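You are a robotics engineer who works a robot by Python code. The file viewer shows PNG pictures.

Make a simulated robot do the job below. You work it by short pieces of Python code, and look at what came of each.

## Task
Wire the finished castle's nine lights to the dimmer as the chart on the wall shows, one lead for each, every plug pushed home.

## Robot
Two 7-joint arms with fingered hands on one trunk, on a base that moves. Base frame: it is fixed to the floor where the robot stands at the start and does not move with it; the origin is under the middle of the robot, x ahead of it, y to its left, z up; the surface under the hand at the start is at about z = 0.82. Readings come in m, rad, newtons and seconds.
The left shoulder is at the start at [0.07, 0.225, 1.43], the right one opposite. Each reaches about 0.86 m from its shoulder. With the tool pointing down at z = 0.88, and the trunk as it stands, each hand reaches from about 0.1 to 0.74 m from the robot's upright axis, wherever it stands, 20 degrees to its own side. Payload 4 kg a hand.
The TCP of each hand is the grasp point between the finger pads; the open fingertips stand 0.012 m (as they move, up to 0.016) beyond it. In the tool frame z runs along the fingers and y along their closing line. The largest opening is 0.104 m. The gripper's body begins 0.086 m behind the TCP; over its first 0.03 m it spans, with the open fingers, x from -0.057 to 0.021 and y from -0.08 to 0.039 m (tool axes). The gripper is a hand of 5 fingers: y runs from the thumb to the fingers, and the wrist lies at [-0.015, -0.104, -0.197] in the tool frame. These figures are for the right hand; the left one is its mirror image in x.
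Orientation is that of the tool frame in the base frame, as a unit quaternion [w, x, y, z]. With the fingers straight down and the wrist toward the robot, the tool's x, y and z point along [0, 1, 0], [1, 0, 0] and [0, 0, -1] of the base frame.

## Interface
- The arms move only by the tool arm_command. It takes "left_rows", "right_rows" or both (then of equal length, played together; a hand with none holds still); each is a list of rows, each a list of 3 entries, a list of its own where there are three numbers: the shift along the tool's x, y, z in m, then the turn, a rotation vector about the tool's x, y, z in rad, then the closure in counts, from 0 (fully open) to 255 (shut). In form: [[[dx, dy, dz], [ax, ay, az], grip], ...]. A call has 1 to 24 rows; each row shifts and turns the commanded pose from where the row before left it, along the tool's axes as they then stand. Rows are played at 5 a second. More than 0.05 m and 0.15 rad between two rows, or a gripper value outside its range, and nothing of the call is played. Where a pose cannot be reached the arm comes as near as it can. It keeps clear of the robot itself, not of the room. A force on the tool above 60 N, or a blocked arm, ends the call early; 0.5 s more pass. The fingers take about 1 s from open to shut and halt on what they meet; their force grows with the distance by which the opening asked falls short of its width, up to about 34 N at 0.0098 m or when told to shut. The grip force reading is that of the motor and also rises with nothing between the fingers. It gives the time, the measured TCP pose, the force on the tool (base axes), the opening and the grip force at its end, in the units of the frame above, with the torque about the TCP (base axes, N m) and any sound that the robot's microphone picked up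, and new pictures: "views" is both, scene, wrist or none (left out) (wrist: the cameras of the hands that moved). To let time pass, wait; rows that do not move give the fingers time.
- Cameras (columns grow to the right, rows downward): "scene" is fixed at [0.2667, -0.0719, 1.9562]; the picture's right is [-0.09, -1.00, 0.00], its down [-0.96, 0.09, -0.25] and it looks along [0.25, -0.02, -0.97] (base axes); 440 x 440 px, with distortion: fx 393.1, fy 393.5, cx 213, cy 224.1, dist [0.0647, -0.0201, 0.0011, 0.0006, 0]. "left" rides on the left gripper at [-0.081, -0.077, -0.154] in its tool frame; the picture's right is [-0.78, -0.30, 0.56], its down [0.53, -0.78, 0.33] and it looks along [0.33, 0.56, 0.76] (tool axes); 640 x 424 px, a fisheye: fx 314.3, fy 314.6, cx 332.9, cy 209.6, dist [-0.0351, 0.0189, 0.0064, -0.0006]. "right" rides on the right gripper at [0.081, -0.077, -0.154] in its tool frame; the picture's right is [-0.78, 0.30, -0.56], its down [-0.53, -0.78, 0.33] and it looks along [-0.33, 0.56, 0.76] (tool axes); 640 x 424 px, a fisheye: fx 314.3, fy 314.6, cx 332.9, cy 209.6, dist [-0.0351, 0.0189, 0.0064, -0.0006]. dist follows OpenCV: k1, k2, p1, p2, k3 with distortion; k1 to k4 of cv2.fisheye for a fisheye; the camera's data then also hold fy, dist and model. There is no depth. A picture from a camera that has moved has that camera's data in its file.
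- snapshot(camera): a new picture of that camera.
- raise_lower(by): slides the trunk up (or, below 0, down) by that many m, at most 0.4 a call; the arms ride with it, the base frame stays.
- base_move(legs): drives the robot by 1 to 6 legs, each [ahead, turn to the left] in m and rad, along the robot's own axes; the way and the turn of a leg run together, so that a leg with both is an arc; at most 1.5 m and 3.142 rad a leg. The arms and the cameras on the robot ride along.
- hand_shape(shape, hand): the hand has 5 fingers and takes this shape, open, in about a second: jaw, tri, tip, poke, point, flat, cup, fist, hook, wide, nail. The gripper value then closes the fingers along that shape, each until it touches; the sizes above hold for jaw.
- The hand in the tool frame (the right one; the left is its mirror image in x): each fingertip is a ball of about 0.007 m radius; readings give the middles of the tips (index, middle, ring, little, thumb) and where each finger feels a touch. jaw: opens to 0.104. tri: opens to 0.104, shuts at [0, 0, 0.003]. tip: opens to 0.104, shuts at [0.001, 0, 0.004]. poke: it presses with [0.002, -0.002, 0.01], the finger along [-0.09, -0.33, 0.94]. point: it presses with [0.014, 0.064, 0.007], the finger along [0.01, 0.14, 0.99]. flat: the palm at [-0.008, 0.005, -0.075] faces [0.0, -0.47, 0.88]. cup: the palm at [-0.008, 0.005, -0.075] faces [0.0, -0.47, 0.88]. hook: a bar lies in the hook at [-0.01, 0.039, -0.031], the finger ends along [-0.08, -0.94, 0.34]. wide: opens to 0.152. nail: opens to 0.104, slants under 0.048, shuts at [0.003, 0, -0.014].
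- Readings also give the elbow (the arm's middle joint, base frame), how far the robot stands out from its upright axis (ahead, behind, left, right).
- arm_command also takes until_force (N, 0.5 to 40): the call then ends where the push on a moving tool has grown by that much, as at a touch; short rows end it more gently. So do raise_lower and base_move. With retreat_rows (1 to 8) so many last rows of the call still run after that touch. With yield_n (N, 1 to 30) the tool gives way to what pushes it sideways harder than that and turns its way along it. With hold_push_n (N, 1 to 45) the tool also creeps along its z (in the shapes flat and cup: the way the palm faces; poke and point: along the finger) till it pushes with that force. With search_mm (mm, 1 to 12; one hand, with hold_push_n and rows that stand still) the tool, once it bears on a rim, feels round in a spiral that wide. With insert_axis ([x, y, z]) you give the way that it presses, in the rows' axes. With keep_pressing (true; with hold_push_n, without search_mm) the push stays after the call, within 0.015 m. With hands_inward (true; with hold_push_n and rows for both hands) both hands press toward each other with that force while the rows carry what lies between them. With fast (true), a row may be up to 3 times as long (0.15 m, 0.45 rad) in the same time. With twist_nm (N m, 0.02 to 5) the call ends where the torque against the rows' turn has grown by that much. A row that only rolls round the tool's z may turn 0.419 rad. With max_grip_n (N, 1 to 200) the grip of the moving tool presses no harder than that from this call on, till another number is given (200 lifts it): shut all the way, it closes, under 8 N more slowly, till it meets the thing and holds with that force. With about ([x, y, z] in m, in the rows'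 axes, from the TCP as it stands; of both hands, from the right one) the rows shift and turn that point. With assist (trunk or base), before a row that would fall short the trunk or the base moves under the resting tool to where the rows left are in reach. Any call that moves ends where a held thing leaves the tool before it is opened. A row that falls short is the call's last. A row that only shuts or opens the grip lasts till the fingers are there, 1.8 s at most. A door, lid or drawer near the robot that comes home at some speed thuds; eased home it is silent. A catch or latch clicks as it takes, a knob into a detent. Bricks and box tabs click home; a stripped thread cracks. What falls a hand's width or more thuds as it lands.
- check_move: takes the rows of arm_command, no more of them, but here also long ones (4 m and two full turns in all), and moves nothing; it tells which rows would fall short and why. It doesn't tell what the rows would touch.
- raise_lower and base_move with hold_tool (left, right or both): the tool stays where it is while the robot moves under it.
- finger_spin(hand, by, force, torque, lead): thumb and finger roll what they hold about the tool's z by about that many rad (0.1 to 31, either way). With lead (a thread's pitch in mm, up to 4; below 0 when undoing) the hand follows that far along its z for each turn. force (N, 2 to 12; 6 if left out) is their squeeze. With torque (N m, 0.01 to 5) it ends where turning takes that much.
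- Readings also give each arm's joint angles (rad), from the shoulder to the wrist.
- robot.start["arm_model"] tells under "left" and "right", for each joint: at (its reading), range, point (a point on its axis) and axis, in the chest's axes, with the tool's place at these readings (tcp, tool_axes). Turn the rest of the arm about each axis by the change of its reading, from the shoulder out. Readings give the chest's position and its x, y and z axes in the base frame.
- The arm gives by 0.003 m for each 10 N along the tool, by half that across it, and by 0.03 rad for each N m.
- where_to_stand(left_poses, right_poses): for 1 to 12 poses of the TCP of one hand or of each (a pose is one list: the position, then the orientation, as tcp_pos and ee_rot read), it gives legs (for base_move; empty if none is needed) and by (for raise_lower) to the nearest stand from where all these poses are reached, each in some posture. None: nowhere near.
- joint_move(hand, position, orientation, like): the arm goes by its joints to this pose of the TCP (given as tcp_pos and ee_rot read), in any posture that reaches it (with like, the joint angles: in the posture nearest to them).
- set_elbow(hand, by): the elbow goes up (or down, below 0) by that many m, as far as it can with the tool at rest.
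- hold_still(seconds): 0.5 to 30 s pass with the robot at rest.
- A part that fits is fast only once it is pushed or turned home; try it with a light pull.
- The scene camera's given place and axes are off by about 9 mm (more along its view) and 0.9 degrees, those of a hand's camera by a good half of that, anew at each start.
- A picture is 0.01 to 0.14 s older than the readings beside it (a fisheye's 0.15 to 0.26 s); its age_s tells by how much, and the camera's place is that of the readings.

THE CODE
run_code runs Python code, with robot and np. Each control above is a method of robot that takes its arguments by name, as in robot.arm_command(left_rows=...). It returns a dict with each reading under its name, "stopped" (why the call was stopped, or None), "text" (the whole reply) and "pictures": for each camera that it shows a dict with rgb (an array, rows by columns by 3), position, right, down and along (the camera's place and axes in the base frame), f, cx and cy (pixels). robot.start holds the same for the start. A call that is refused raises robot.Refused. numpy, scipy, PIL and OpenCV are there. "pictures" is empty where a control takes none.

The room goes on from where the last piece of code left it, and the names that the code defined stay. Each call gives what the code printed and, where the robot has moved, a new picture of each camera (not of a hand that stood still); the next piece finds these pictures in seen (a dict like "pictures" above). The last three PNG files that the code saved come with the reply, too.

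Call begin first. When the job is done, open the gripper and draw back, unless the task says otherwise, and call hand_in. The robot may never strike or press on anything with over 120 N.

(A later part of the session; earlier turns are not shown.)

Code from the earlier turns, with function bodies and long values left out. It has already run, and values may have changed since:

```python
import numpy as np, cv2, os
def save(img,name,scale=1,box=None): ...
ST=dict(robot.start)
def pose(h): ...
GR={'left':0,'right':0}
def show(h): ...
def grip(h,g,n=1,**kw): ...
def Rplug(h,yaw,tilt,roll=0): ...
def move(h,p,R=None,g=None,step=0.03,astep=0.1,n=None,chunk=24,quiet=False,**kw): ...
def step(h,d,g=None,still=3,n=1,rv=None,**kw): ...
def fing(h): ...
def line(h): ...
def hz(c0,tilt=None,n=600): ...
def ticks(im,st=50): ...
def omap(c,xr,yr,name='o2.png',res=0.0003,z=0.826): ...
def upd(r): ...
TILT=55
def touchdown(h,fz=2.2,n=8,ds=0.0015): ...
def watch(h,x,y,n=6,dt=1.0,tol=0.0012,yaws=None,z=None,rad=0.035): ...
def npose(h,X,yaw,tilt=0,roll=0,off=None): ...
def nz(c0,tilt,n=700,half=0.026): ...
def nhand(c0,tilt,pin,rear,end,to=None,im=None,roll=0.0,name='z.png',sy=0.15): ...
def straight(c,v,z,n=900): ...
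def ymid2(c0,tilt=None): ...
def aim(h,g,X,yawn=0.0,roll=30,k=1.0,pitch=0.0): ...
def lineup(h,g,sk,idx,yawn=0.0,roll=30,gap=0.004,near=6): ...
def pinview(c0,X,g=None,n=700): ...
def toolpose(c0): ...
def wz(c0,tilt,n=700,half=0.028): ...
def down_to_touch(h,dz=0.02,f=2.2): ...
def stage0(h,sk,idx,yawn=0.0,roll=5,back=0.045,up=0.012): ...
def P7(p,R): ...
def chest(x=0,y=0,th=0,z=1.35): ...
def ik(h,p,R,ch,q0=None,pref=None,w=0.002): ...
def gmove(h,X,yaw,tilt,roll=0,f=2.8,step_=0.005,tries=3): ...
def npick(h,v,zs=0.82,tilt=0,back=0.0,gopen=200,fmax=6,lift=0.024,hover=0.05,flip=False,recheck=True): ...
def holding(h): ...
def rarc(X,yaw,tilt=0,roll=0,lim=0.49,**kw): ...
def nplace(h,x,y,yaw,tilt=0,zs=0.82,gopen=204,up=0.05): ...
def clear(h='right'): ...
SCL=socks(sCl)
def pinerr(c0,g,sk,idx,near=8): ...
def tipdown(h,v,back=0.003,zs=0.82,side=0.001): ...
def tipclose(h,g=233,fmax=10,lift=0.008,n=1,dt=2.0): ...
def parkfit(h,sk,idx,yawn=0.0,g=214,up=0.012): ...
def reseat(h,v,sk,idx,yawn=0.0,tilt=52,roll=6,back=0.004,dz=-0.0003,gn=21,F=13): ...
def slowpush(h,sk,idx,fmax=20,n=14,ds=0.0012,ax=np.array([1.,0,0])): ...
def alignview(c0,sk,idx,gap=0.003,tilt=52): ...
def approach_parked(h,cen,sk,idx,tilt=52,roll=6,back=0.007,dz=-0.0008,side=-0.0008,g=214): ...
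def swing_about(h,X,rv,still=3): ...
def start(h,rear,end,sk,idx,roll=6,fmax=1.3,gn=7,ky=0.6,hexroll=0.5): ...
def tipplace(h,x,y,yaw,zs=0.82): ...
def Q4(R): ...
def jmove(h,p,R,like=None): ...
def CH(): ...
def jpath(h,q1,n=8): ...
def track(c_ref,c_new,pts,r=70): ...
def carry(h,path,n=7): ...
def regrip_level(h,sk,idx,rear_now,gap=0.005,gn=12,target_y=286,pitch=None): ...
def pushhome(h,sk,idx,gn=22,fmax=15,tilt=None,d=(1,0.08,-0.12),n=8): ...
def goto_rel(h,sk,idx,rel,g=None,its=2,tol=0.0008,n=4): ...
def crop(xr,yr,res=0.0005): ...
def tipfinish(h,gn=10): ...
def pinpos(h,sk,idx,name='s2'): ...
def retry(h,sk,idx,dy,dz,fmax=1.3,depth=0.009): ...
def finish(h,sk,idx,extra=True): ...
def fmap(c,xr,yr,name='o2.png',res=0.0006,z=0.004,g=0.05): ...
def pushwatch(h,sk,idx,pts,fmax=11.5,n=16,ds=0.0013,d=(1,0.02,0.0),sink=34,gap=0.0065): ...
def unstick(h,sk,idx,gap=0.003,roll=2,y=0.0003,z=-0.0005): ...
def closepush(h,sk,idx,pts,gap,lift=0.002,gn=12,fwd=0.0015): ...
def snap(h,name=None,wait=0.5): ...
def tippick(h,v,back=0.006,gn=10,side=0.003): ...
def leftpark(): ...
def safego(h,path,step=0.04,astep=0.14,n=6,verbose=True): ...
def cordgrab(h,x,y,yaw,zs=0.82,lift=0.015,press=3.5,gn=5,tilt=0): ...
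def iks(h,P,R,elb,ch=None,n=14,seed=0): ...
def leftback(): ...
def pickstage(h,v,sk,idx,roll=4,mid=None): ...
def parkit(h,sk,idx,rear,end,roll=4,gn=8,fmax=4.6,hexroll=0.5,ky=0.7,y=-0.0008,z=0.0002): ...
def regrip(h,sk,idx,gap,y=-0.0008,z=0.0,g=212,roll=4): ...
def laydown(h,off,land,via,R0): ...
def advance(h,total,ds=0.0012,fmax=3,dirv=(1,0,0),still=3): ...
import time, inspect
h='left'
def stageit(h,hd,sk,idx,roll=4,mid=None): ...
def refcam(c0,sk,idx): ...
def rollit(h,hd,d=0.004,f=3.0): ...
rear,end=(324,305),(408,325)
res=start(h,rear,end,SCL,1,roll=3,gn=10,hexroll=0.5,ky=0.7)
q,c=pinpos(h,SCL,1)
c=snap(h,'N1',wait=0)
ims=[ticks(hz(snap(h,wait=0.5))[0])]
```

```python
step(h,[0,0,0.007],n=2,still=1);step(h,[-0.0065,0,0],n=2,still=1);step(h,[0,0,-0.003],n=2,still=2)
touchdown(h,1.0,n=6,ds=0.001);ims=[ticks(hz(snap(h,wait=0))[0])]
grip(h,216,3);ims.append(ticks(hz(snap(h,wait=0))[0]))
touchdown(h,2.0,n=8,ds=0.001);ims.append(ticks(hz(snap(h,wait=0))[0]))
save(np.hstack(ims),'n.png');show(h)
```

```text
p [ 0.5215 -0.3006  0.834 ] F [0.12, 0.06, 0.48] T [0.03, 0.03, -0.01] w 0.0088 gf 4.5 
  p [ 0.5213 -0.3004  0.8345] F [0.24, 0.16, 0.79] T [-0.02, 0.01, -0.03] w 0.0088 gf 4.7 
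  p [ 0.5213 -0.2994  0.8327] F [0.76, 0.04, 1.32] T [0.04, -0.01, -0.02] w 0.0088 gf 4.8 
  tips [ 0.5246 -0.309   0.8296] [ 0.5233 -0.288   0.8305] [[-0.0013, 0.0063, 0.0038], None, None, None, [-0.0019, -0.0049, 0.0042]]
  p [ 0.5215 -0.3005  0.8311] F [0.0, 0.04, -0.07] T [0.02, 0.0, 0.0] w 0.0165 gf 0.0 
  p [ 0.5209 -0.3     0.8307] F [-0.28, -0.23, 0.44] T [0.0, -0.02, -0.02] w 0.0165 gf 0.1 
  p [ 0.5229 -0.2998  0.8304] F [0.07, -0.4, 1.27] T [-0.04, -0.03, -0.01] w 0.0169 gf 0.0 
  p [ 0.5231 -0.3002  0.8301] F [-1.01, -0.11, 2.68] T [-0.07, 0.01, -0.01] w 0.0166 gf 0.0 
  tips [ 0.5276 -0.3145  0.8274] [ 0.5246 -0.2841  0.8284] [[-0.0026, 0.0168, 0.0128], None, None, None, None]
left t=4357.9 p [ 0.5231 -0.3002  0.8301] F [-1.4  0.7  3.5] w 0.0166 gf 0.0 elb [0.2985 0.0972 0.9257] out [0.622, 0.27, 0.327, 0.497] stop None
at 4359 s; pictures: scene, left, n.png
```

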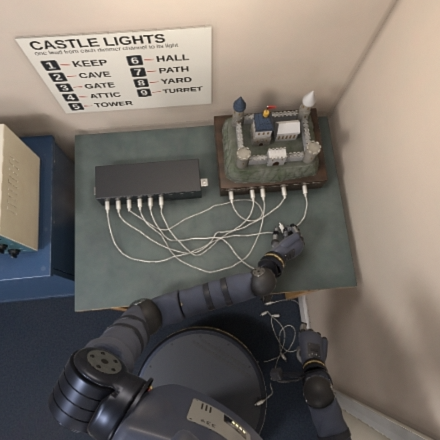

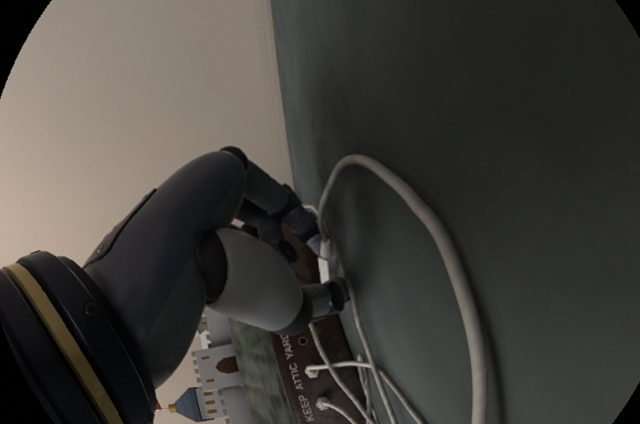

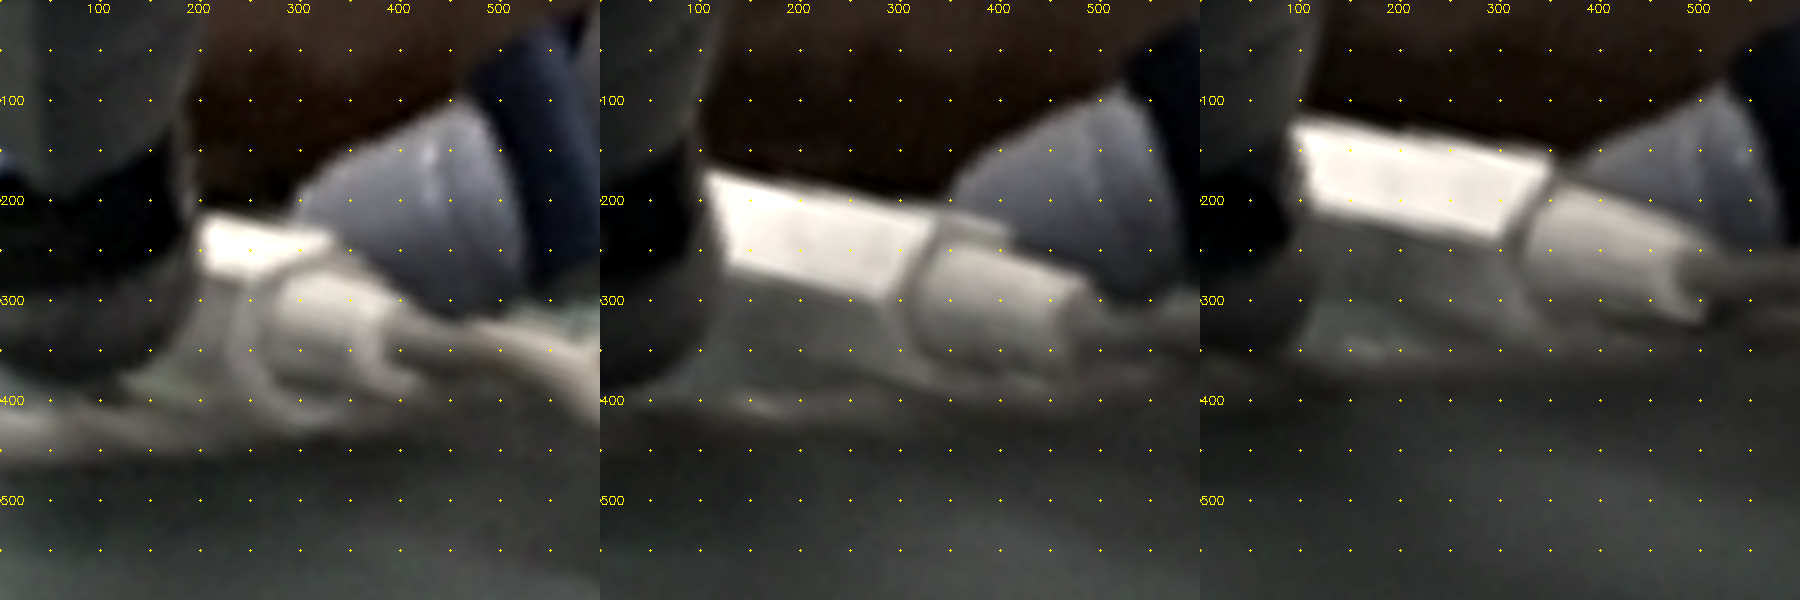

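```python
step(h,[0,0,0.0014],still=2);line(h)
step(h,[-0.005,0,0],n=3,still=2);line(h);fing(h)
save(ticks(hz(snap(h,wait=0))[0]),'z.png')
```

```text
p [ 0.5228 -0.2999  0.8306] F [-0.72, 0.26, 1.27] T [0.0, 0.04, 0.03] w 0.0096 gf 0.4 
  p [ 0.5159 -0.2986  0.8301] F [0.11, 0.13, 0.56] T [0.0, 0.0, 0.0] w 0.0086 gf 0.4 
  w 0.0086 gf 0.4 idx [-0.0008, 0.0123, 0.0038] th [0.0003, -0.0127, 0.0032] touch None F [0.11, 0.13, 0.56]
at 4364 s; pictures: scene, left, z.png
```

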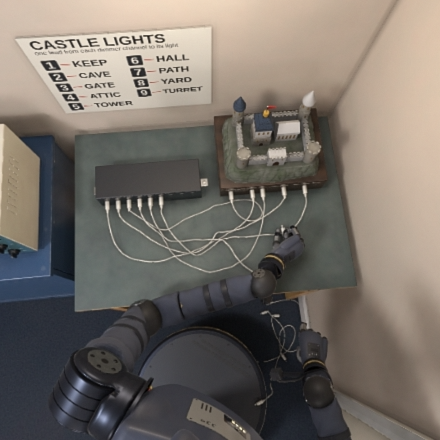

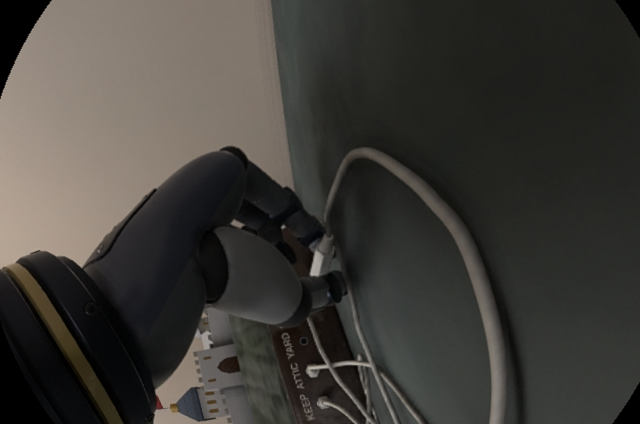

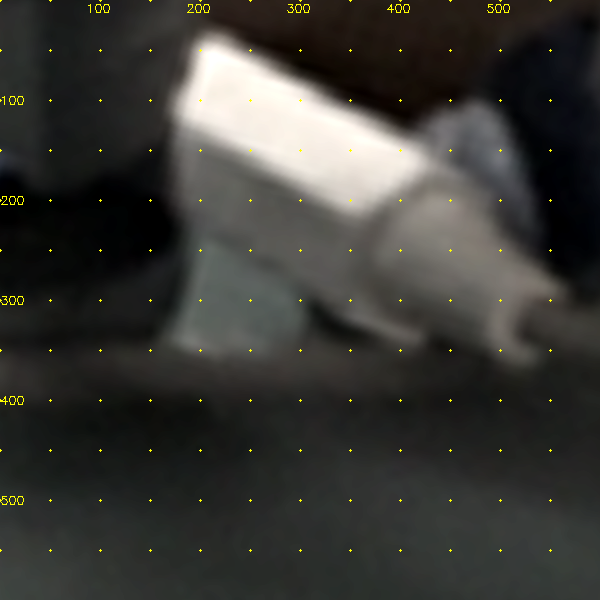

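```python
print(GR)
grip(h,206,3);line(h);fing(h)
save(ticks(hz(snap(h,wait=0.5))[0]),'z.png')
```

```text
{'left': 216, 'right': 200}
  p [ 0.5157 -0.2987  0.8302] F [-0.15, 0.01, 0.72] T [-0.01, -0.03, -0.02] w 0.0182 gf 0.0 
  w 0.0182 gf 0.0 idx [-0.0006, 0.0167, 0.0035] th [-0.0006, -0.0186, 0.003] touch None F [-0.15, 0.01, 0.72]
at 4370 s; pictures: scene, left, z.png
```

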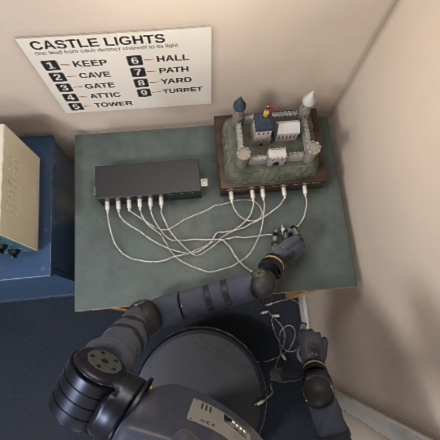

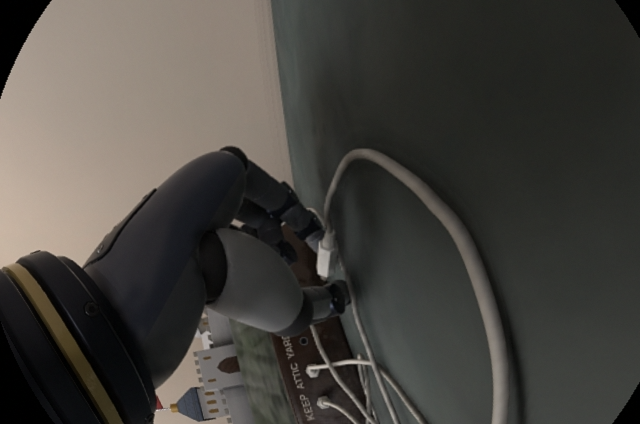

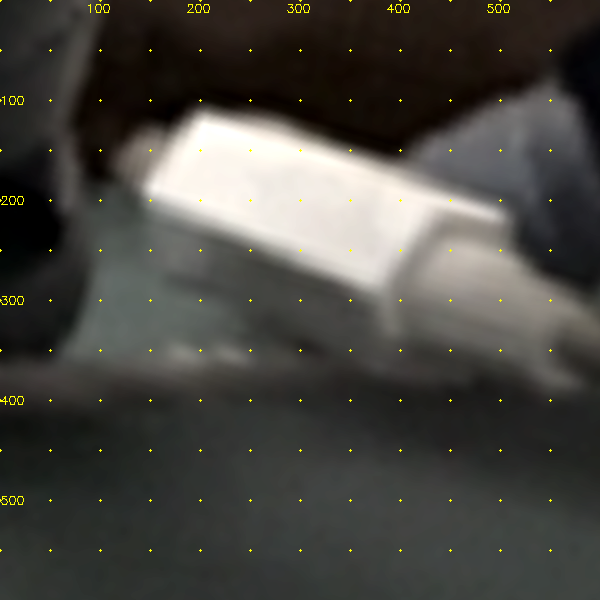

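```python
step(h,[0.002,0,0.013],n=4,still=1)
step(h,[-0.019,-0.002,0],n=3,still=2)
ims=[ticks(hz(snap(h,wait=0.5))[0])]
step(h,[0,0,-0.010],n=4,still=2);line(h)
touchdown(h,1.2,n=5,ds=0.001);ims.append(ticks(hz(snap(h,wait=0))[0]))
save(np.hstack(ims),'n.png');fing(h)
```

```text
p [ 0.4988 -0.3022  0.8326] F [-0.23, 0.13, -0.33] T [-0.02, 0.0, 0.0] w 0.0204 gf 0.0 
  p [ 0.499  -0.3015  0.8329] F [0.29, -0.27, 0.13] T [0.01, 0.01, 0.01] w 0.0204 gf 0.1 
  p [ 0.4993 -0.3024  0.8309] F [-0.16, 0.09, -0.16] T [0.0, -0.02, -0.01] w 0.0204 gf 0.0 
  p [ 0.4998 -0.3017  0.8303] F [0.36, 0.07, 0.24] T [-0.03, -0.03, 0.02] w 0.0204 gf 0.1 
  p [ 0.4996 -0.3017  0.8292] F [0.04, 0.31, 1.56] T [-0.02, -0.05, -0.01] w 0.0211 gf 0.0 
  tips [ 0.5029 -0.3182  0.8266] [ 0.5017 -0.2842  0.8289] [[-0.0029, 0.0194, 0.0121], None, None, None, [-0.0033, -0.021, 0.0121]]
  w 0.0211 gf 0.0 idx [-0.0006, 0.0167, 0.0035] th [0.0014, -0.0174, 0.0026] touch [[-0.0029, 0.0194, 0.0121], None, None, None, [-0.0033, -0.021, 0.0121]] F [0.04, 0.31, 1.56]
at 4383 s; pictures: scene, left, n.png
```

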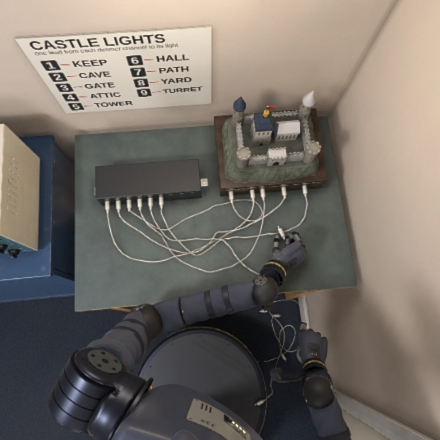

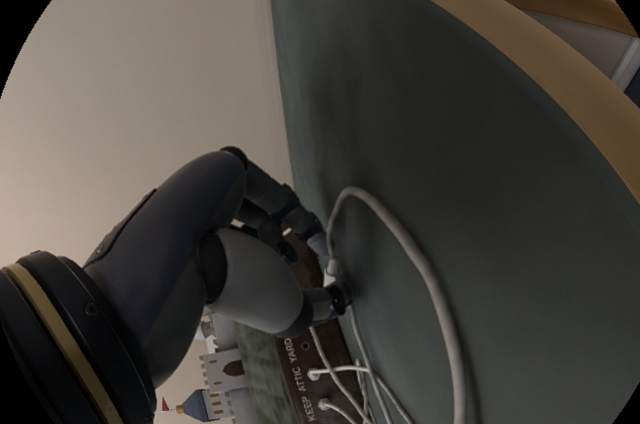

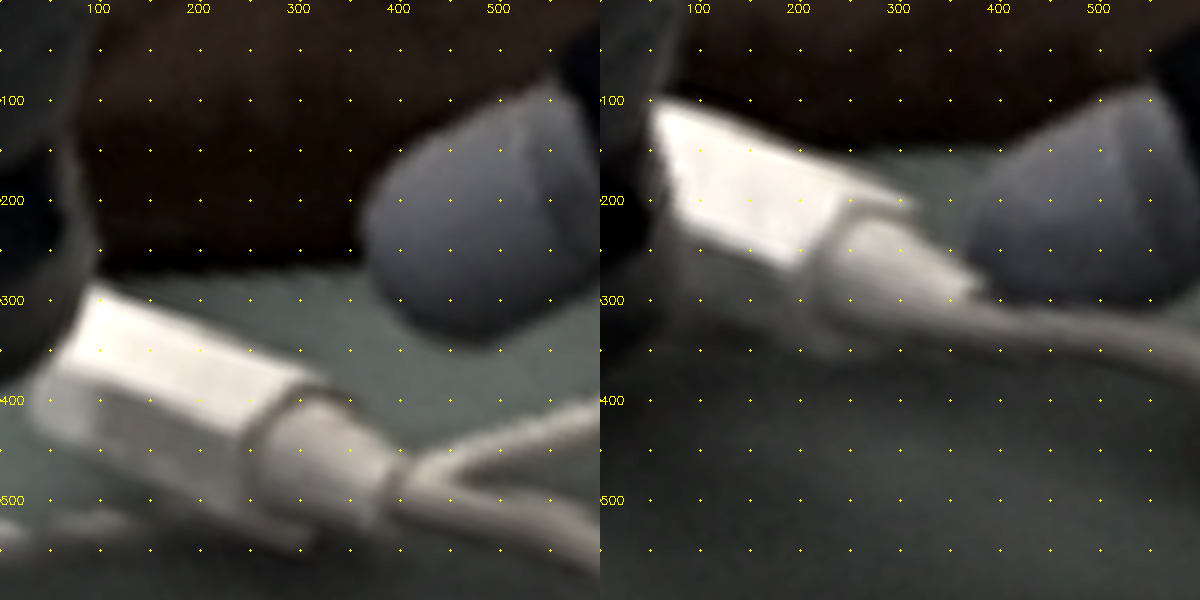

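```python
step(h,[0.0035,0.0003,0.0007],n=2,still=2);line(h)
step(h,[0,0,-0.0005],still=2);line(h)
print(tipfinish(h,10))
```

```text
p [ 0.5026 -0.3016  0.8307] F [-0.08, -0.32, 0.61] T [0.01, 0.03, 0.0] w 0.0206 gf 0.1 
  p [ 0.5026 -0.3014  0.8305] F [0.09, 0.23, 0.32] T [-0.03, 0.01, -0.04] w 0.0202 gf 0.1 
  p [ 0.5022 -0.3017  0.8307] F [-0.04, -0.22, 2.75] T [-0.07, -0.02, 0.0] w 0.0062 gf 3.5 
  p [ 0.5019 -0.3015  0.8391] F [0.2, 0.05, 0.06] T [-0.02, -0.01, 0.0] w 0.0014 gf 0.4 
  w 0.0014 gf 0.4 idx [-0.0005, 0.007, 0.0038] th [-0.0002, -0.0097, 0.0033] touch [[-0.0002, 0.0025, 0.0038], None, None, None, [0.001, -0.005, 0.0034]] F [0.2, 0.05, 0.06]
True
at 4394 s; pictures: scene, left, n.png
```

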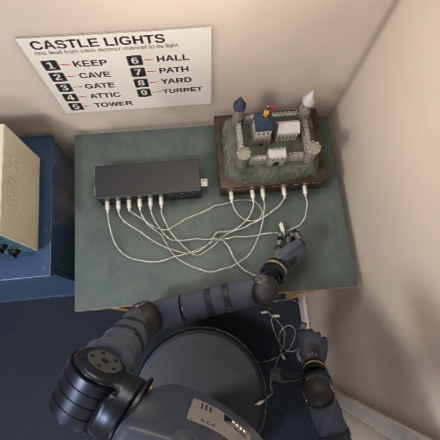

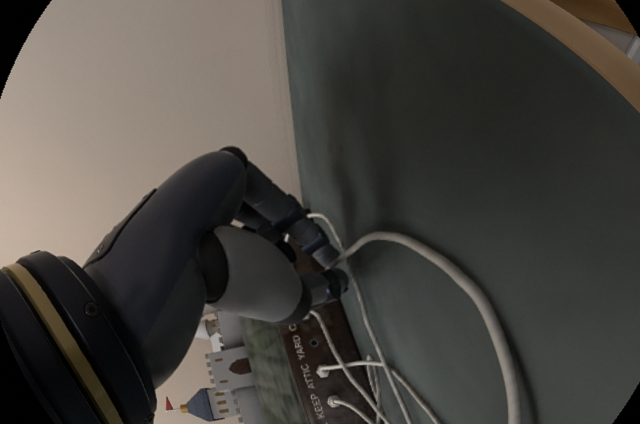

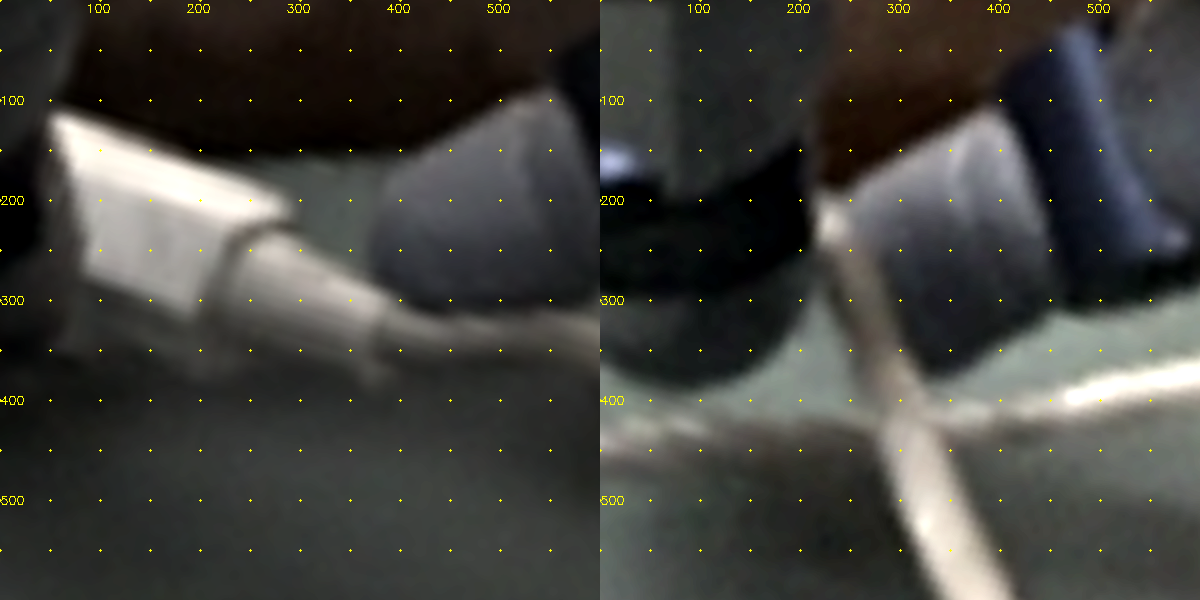

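```python
print(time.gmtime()[3:5]);grip(h,255,2)
move(h,pose(h)[0]+[0,0,0.015],step=0.008,quiet=True)
move(h,[0.445,-0.31,0.85],Rplug(h,-30,TILT,0),step=0.012,quiet=True)
move(h,[0.445,-0.31,0.830],step=0.003,until_force=2.5)
grip(h,206,2);upd(robot.hold_still(seconds=1.0))
move(h,pose(h)[0]+[0,0,0.05],step=0.01,quiet=True)
c,d,ok=watch(h,0.47,-0.32);omap(c,(0.32,0.56),(-0.42,-0.18),res=0.0004)
```

```text
(9, 56)
left t=4402.3 p [ 0.4426 -0.3111  0.831 ] F [ 0.  -0.7  0.7] w 0.0012 gf 4.4 elb [0.3596 0.1664 0.9549] out [0.557, 0.27, 0.419, 0.497] stop None
  t 4408 match 0.85 0.4855 -0.3225 -12
  t 4409 match 0.85 0.4855 -0.3225 -12
at 4410 s; pictures: scene, left, o2.png
```

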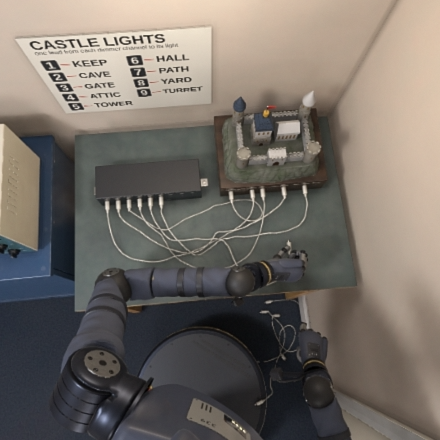

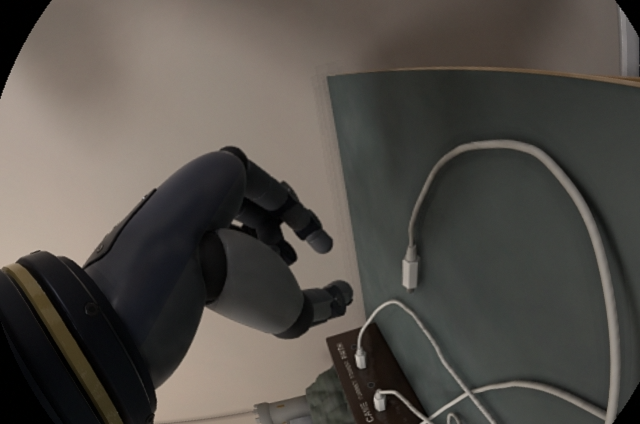

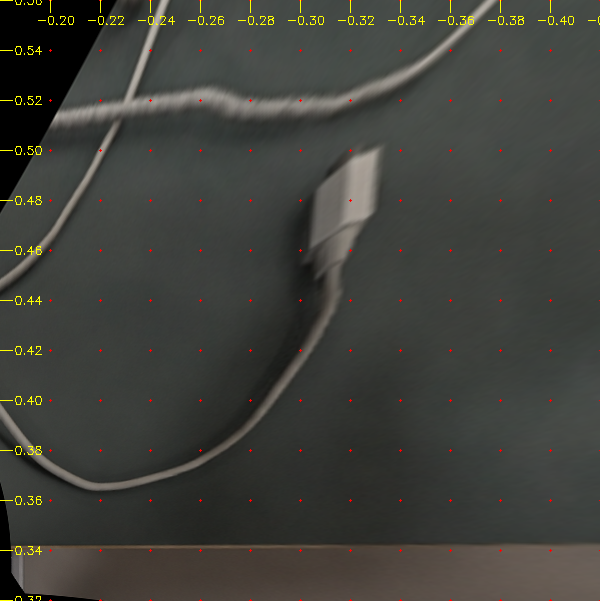

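```python
v=np.array([0.481,-0.3205,0.8265,np.radians(-14),0,0])
ok=tipdown(h,v,back=0.007,side=0.002);print(ok,tipdown.v)
if ok:
    if np.linalg.norm(ST[h+'_mean force'])<2.3: touchdown(h,2.6,n=3,ds=0.001)
    ok=tipfinish(h,10)
if ok:
    grip(h,255,2);p=pose(h)[0]
    path=[(p+[0,0,0.02],Rplug(h,-15,TILT,0)),([0.40,-0.29,0.85],Rplug(h,-50,TILT,4)),([0.346,-0.27,0.842],Rplug(h,-80,TILT,8))]
    print(carry(h,path));clear(h)
    c=snap(h,'held');omap(c,(0.30,0.40),(-0.33,-0.18),res=0.00025,z=0.82)
```

```text
plug [ 0.4744 -0.3147  0.8265] [-7.9  0.  28.6] n [42] med 0.56
  p [ 0.4654 -0.3107  0.8306] F [-0.12, 0.3, 0.24] T [0.0, 0.01, 0.02] w 0.0224 gf 0.0 
  p [ 0.4652 -0.3111  0.8302] F [-0.25, 0.09, 1.77] T [-0.04, -0.03, -0.02] w 0.0197 gf 2.2 
  tips [ 0.4649 -0.3254  0.8279] [ 0.4687 -0.2968  0.8285] [[-0.0027, 0.0146, 0.0116], None, None, None, [-0.0028, -0.0159, 0.0099]]
True [ 0.4744 -0.3147  0.8265 -0.1375  0.      0.5   ]
  p [ 0.4651 -0.3133  0.8281] F [-0.81, -0.08, 4.43] T [0.02, 0.04, 0.06] w 0.0205 gf 1.8 
  tips [ 0.4648 -0.3276  0.8258] [ 0.4698 -0.2988  0.827 ] [[-0.0033, 0.0155, 0.0118], None, None, None, [-0.0023, -0.0183, 0.012]]
  p [ 0.4638 -0.313   0.8294] F [-0.64, -0.69, 4.43] T [-0.06, -0.05, -0.06] w 0.0094 gf 10.3 
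  p [ 0.4657 -0.3126  0.8377] F [-0.01, 0.24, 0.17] T [-0.02, 0.0, 0.01] w 0.0108 gf 4.6 
  w 0.0108 gf 4.6 idx [-0.0019, 0.0102, 0.0046] th [-0.0003, -0.0107, 0.0016] touch [[-0.0012, 0.0055, 0.004], None, None, None, [-0.0024, -0.0047, 0.0032]] F [-0.01, 0.24, 0.17]
  w 0.0087 gf 4.3 idx [-0.0019, 0.0102, 0.0046] th [0.0, -0.0113, 0.0025] touch [[-0.0011, 0.0059, 0.0047], None, None, None, [-0.0007, -0.0048, 0.0045]] F [0.0, 0.04, 0.03]
[1.375, 0.581, -2.176, 1.857, 1.079, 0.044, -1.229]
True
   left elbow [0.5096, 0.1233, 1.1662] wrist [ 0.404 -0.105  0.982] cam [ 0.388 -0.088  0.876] tcp [ 0.346 -0.27   0.843]
at 4436 s; pictures: scene, left, n.png, z.png, o2.png
```

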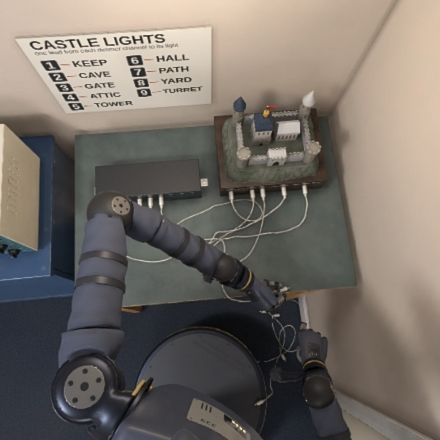

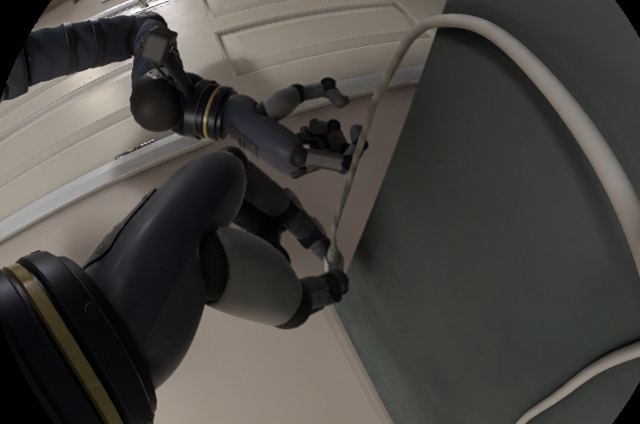

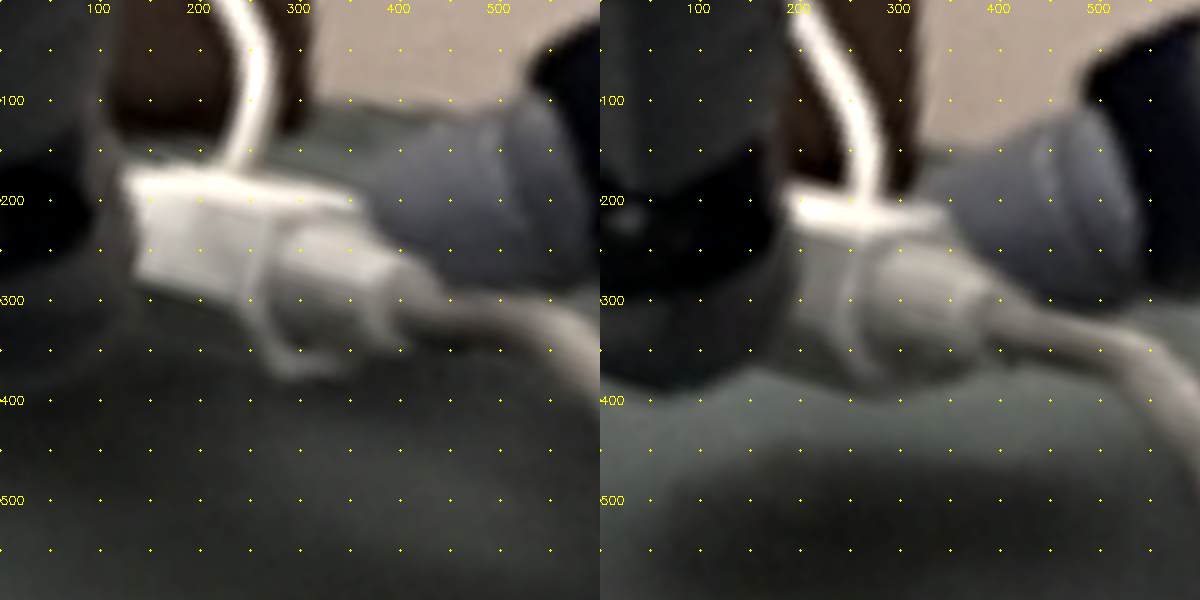

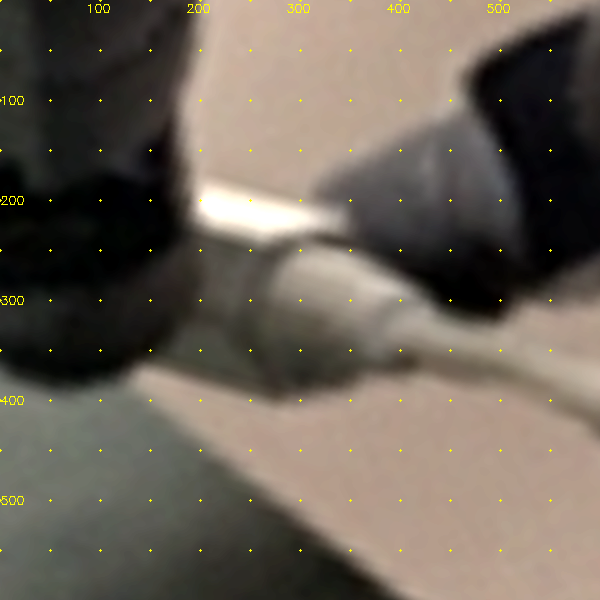

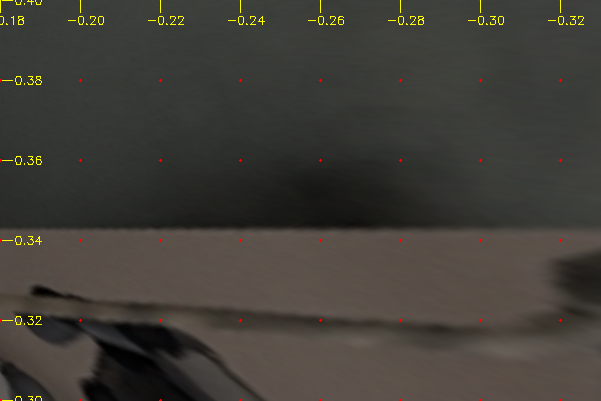

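```python
step(h,[0,0,-0.008],n=3,still=2);line(h)
touchdown(h,1.5,n=6,ds=0.001);ims=[ticks(hz(snap(h,wait=0))[0])]
touchdown(h,4.5,n=5,ds=0.001);ims.append(ticks(hz(snap(h,wait=1.0))[0]));line(h);fing(h)
save(np.hstack(ims),'n.png')
```

```text
p [ 0.3454 -0.2709  0.835 ] F [-0.14, 0.49, -0.3] T [0.0, 0.02, -0.02] w 0.0087 gf 4.8 
  p [ 0.3463 -0.2702  0.833 ] F [0.18, 0.04, -0.07] T [-0.01, 0.0, 0.02] w 0.0087 gf 4.3 
  p [ 0.3459 -0.2701  0.8309] F [0.12, 0.0, -0.07] T [-0.01, -0.01, -0.01] w 0.0087 gf 4.6 
  p [ 0.3462 -0.2694  0.8312] F [0.03, -0.24, -0.24] T [0.04, 0.0, 0.01] w 0.0087 gf 4.1 
  p [ 0.3462 -0.2694  0.8312] F [0.02, 0.02, 0.09] T [0.04, 0.0, 0.0] w 0.0087 gf 4.0 
  p [ 0.3463 -0.2705  0.8294] F [0.05, 0.03, 1.52] T [-0.01, -0.01, -0.02] w 0.0087 gf 4.7 
  tips [ 0.3374 -0.2747  0.8238] [ 0.3577 -0.2701  0.8292] [[-0.0016, 0.0066, 0.0042], None, None, None, [-0.0012, -0.0049, 0.0047]]
  p [ 0.3464 -0.2705  0.8292] F [0.46, -0.04, 3.12] T [-0.02, -0.01, 0.0] w 0.008 gf 10.5 
  p [ 0.345  -0.2705  0.8295] F [0.33, -0.15, 4.66] T [0.02, 0.0, 0.03] w 0.0083 gf 9.9 
  tips [ 0.3351 -0.2749  0.8251] [ 0.3551 -0.2708  0.8311] [[-0.0011, 0.0075, 0.0043], None, None, None, [-0.0004, -0.0047, 0.0038]]
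  p [ 0.345  -0.2706  0.8296] F [0.01, -0.95, 5.14] T [0.01, 0.03, -0.01] w 0.0083 gf 10.4 
  w 0.0083 gf 10.4 idx [-0.0016, 0.0095, 0.0039] th [-0.0002, -0.0101, 0.0029] touch [[-0.0012, 0.0067, 0.0044], None, None, None, [-0.0013, -0.0054, 0.0035]] F [0.01, -0.95, 5.14]
at 4450 s; pictures: scene, left, n.png
```

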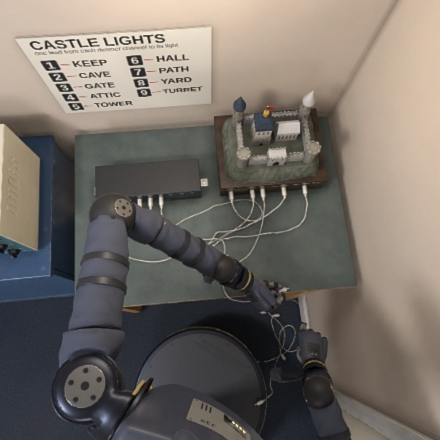

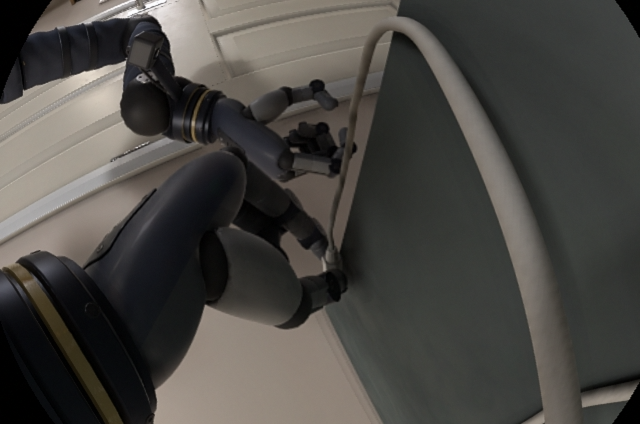

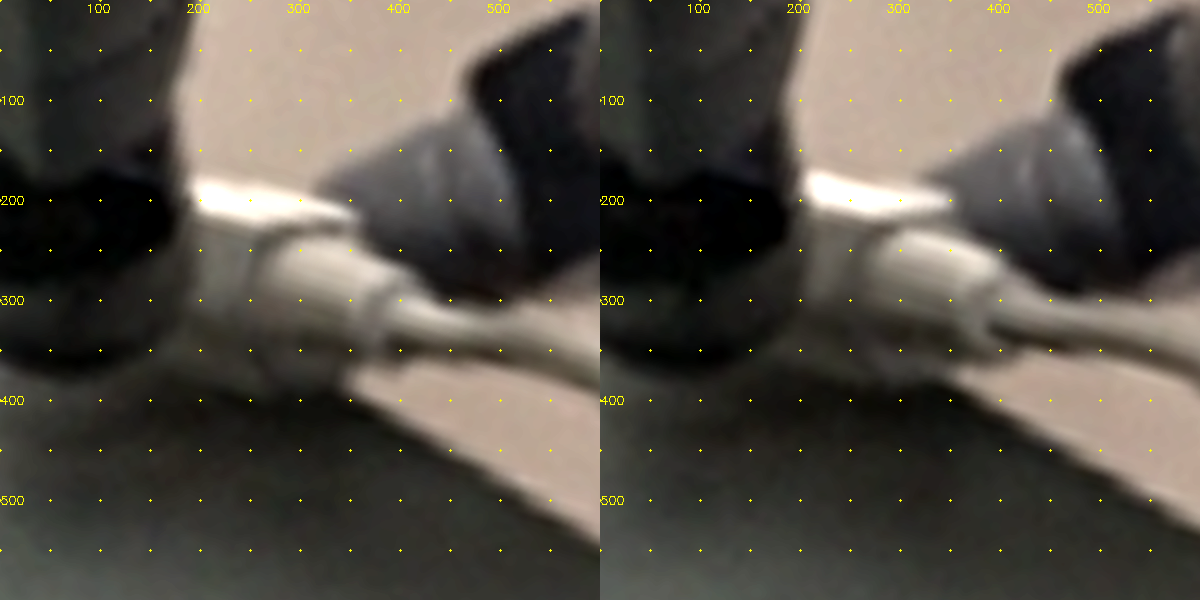

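```python
step(h,[0,0,0.0017],still=2);line(h)
grip(h,255,3,max_grip_n=1.2);line(h);ims=[ticks(hz(snap(h,wait=0))[0])]
for i in range(2):
    step(h,[0,0,-0.0012],still=3);line(h)
ims.append(ticks(hz(snap(h,wait=0.5))[0]));fing(h)
save(np.hstack(ims),'n.png')
```

```text
p [ 0.3461 -0.2709  0.8298] F [0.11, -0.19, 4.18] T [0.01, -0.01, -0.02] w 0.0084 gf 10.3 
  p [ 0.3476 -0.2706  0.8293] F [0.53, -0.15, 3.67] T [-0.03, 0.0, -0.03] w 0.0104 gf 1.4 
  p [ 0.3453 -0.2706  0.8285] F [0.18, 0.17, 2.32] T [0.02, -0.04, 0.03] w 0.0071 gf 1.7 
  p [ 0.3453 -0.2694  0.8278] F [0.37, 0.52, 3.11] T [-0.03, 0.0, -0.03] w 0.007 gf 1.2 
  w 0.007 gf 1.4 idx [-0.0012, 0.0111, 0.0045] th [0.0006, -0.0121, 0.0042] touch [[-0.0011, 0.0053, 0.0054], None, None, None, [-0.0013, -0.0104, 0.0072]] F [0.17, 0.45, 2.62]
at 4459 s; pictures: scene, n.png
```

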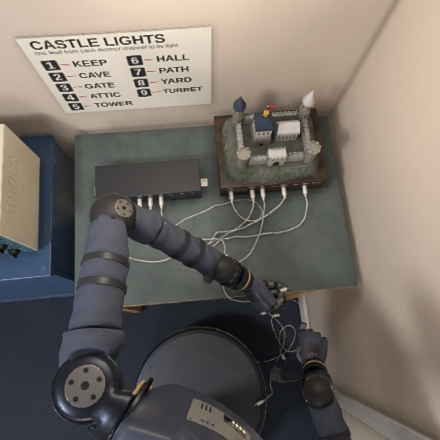

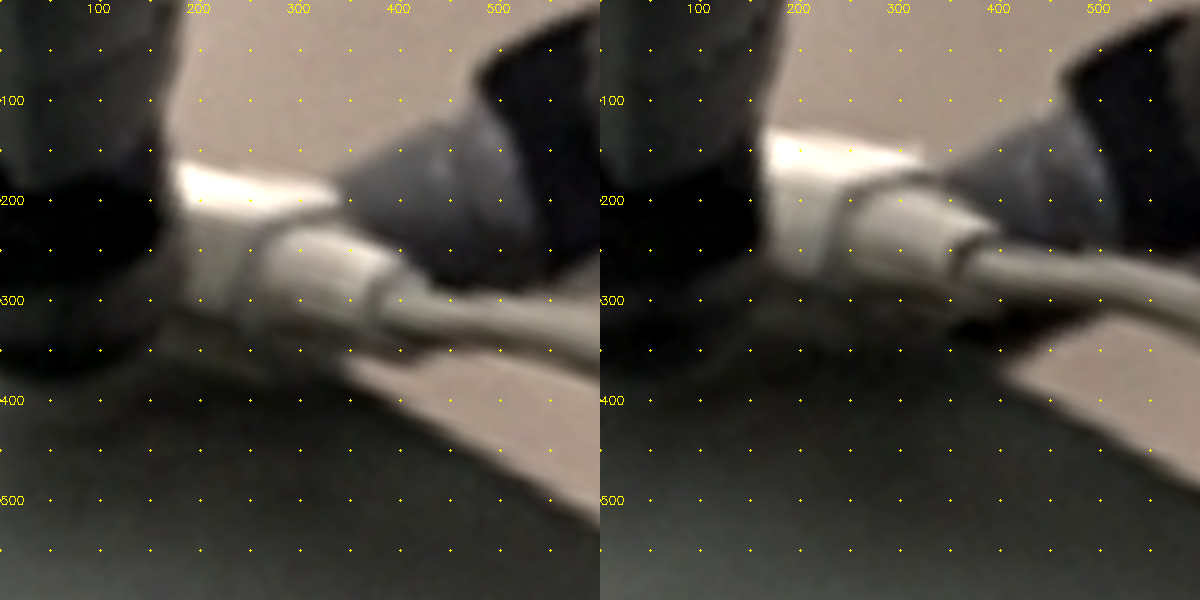

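```python
step(h,[0,0,0.0008],still=2);line(h)
grip(h,255,3,max_grip_n=4);line(h);ims=[ticks(hz(snap(h,wait=0))[0])]
grip(h,255,3,max_grip_n=11);line(h);ims.append(ticks(hz(snap(h,wait=0))[0]))
if holding(h):
    step(h,[0.004,0,0.008],n=4,still=2);line(h)
ims.append(ticks(hz(snap(h,'held',wait=0.5))[0]));fing(h)
save(np.hstack(ims),'n.png')
```

```text
p [ 0.3452 -0.2693  0.828 ] F [0.54, 0.11, 1.47] T [-0.02, 0.0, 0.01] w 0.007 gf 1.4 
  p [ 0.3451 -0.2693  0.8281] F [0.07, -0.21, 1.25] T [0.01, -0.01, -0.01] w 0.0069 gf 3.1 
  p [ 0.3453 -0.2692  0.8282] F [-0.33, -0.16, 1.5] T [-0.01, -0.04, 0.03] w 0.006 gf 4.6 
  p [ 0.3493 -0.2699  0.8355] F [0.08, 0.04, 0.12] T [0.01, 0.02, 0.01] w 0.0059 gf 5.1 
  w 0.0059 gf 5.4 idx [-0.001, 0.0109, 0.0047] th [-0.001, -0.0108, 0.0024] touch [[-0.0005, 0.0074, 0.0045], None, None, None, [0.0001, -0.005, 0.0023]] F [-0.23, 0.08, 0.05]
at 4468 s; pictures: scene, left, n.png
```

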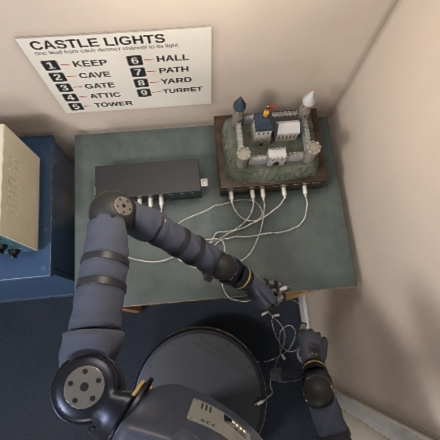

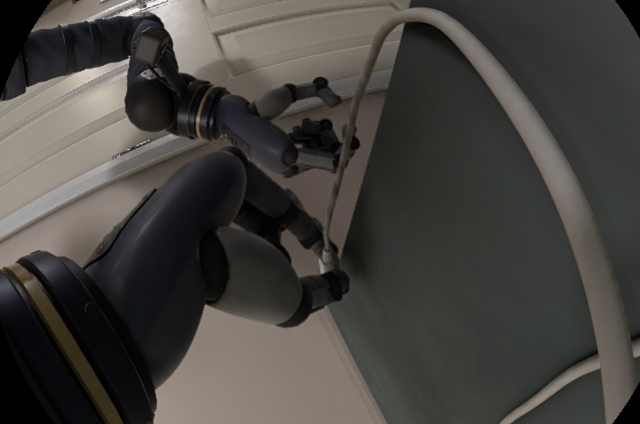

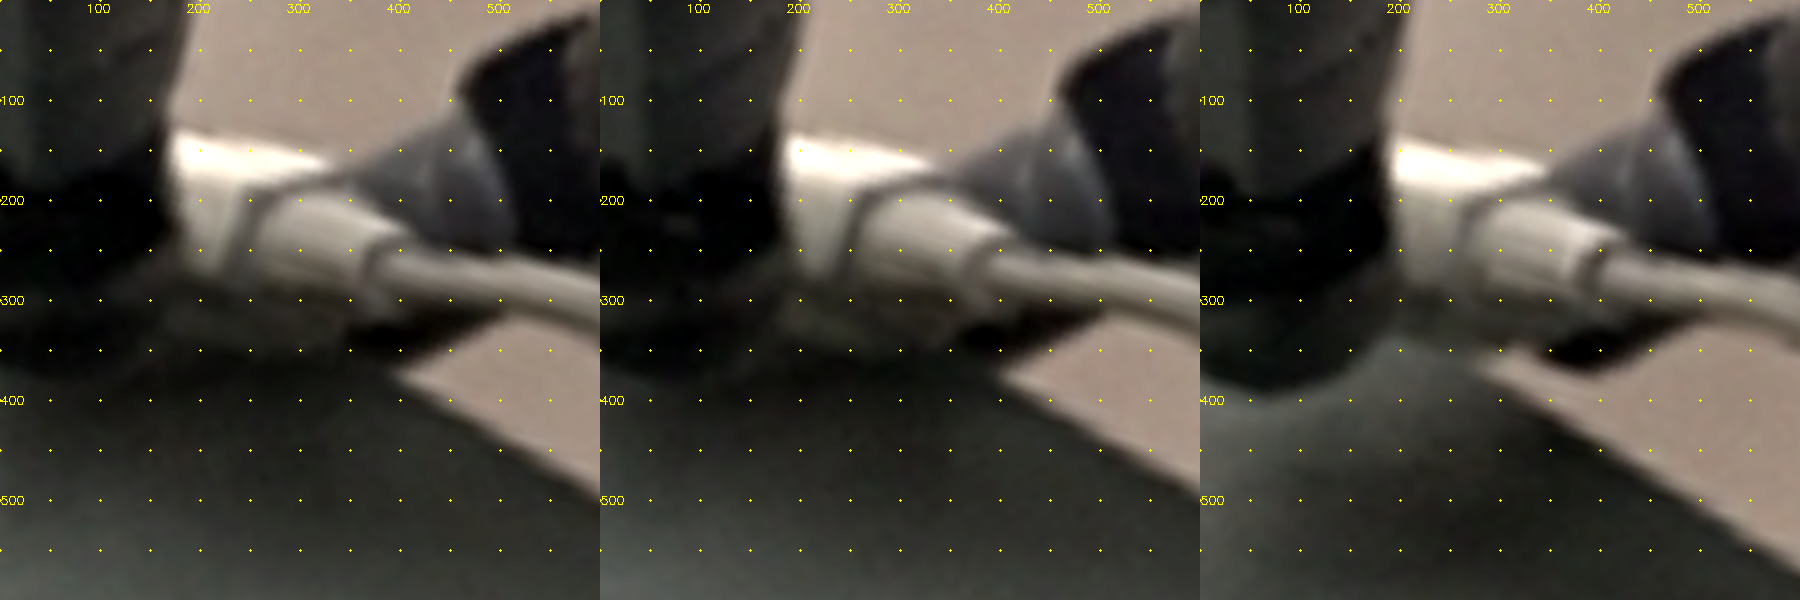

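```python
path=[([0.41,-0.27,0.862],Rplug(h,-45,TILT,5)),([0.51,-0.22,0.878],Rplug(h,-10,TILT,3)),(SCL[1]+[-0.058,0,0.010],Rplug(h,0,TILT,3))]
print(carry(h,path));clear(h)
if ST['left_elbow'][2]>1.0: upd(robot.set_elbow(hand=h,by=0.95-ST['left_elbow'][2]));clear(h)
c=snap(h,'held',wait=0.5);save(ticks(hz(c)[0]),'z.png');print(ST[h+'_joint angles'])
```

```text
w 0.0055 gf 4.6 idx [-0.001, 0.0109, 0.0047] th [0.0003, -0.011, 0.0031] touch [[-0.0003, 0.0074, 0.0046], None, None, None, [0.001, -0.0049, 0.0029]] F [-0.22, 0.1, 0.02]
[0.333, 0.548, -0.728, 1.89, -0.115, -0.948, -0.349]
True
   left elbow [0.3643, 0.2134, 0.9633] wrist [ 0.431 -0.09   1.003] cam [ 0.412 -0.112  0.898] tcp [ 0.585 -0.188  0.874]
[0.333, 0.548, -0.728, 1.89, -0.115, -0.948, -0.349]
at 4479 s; pictures: scene, left, z.png
```

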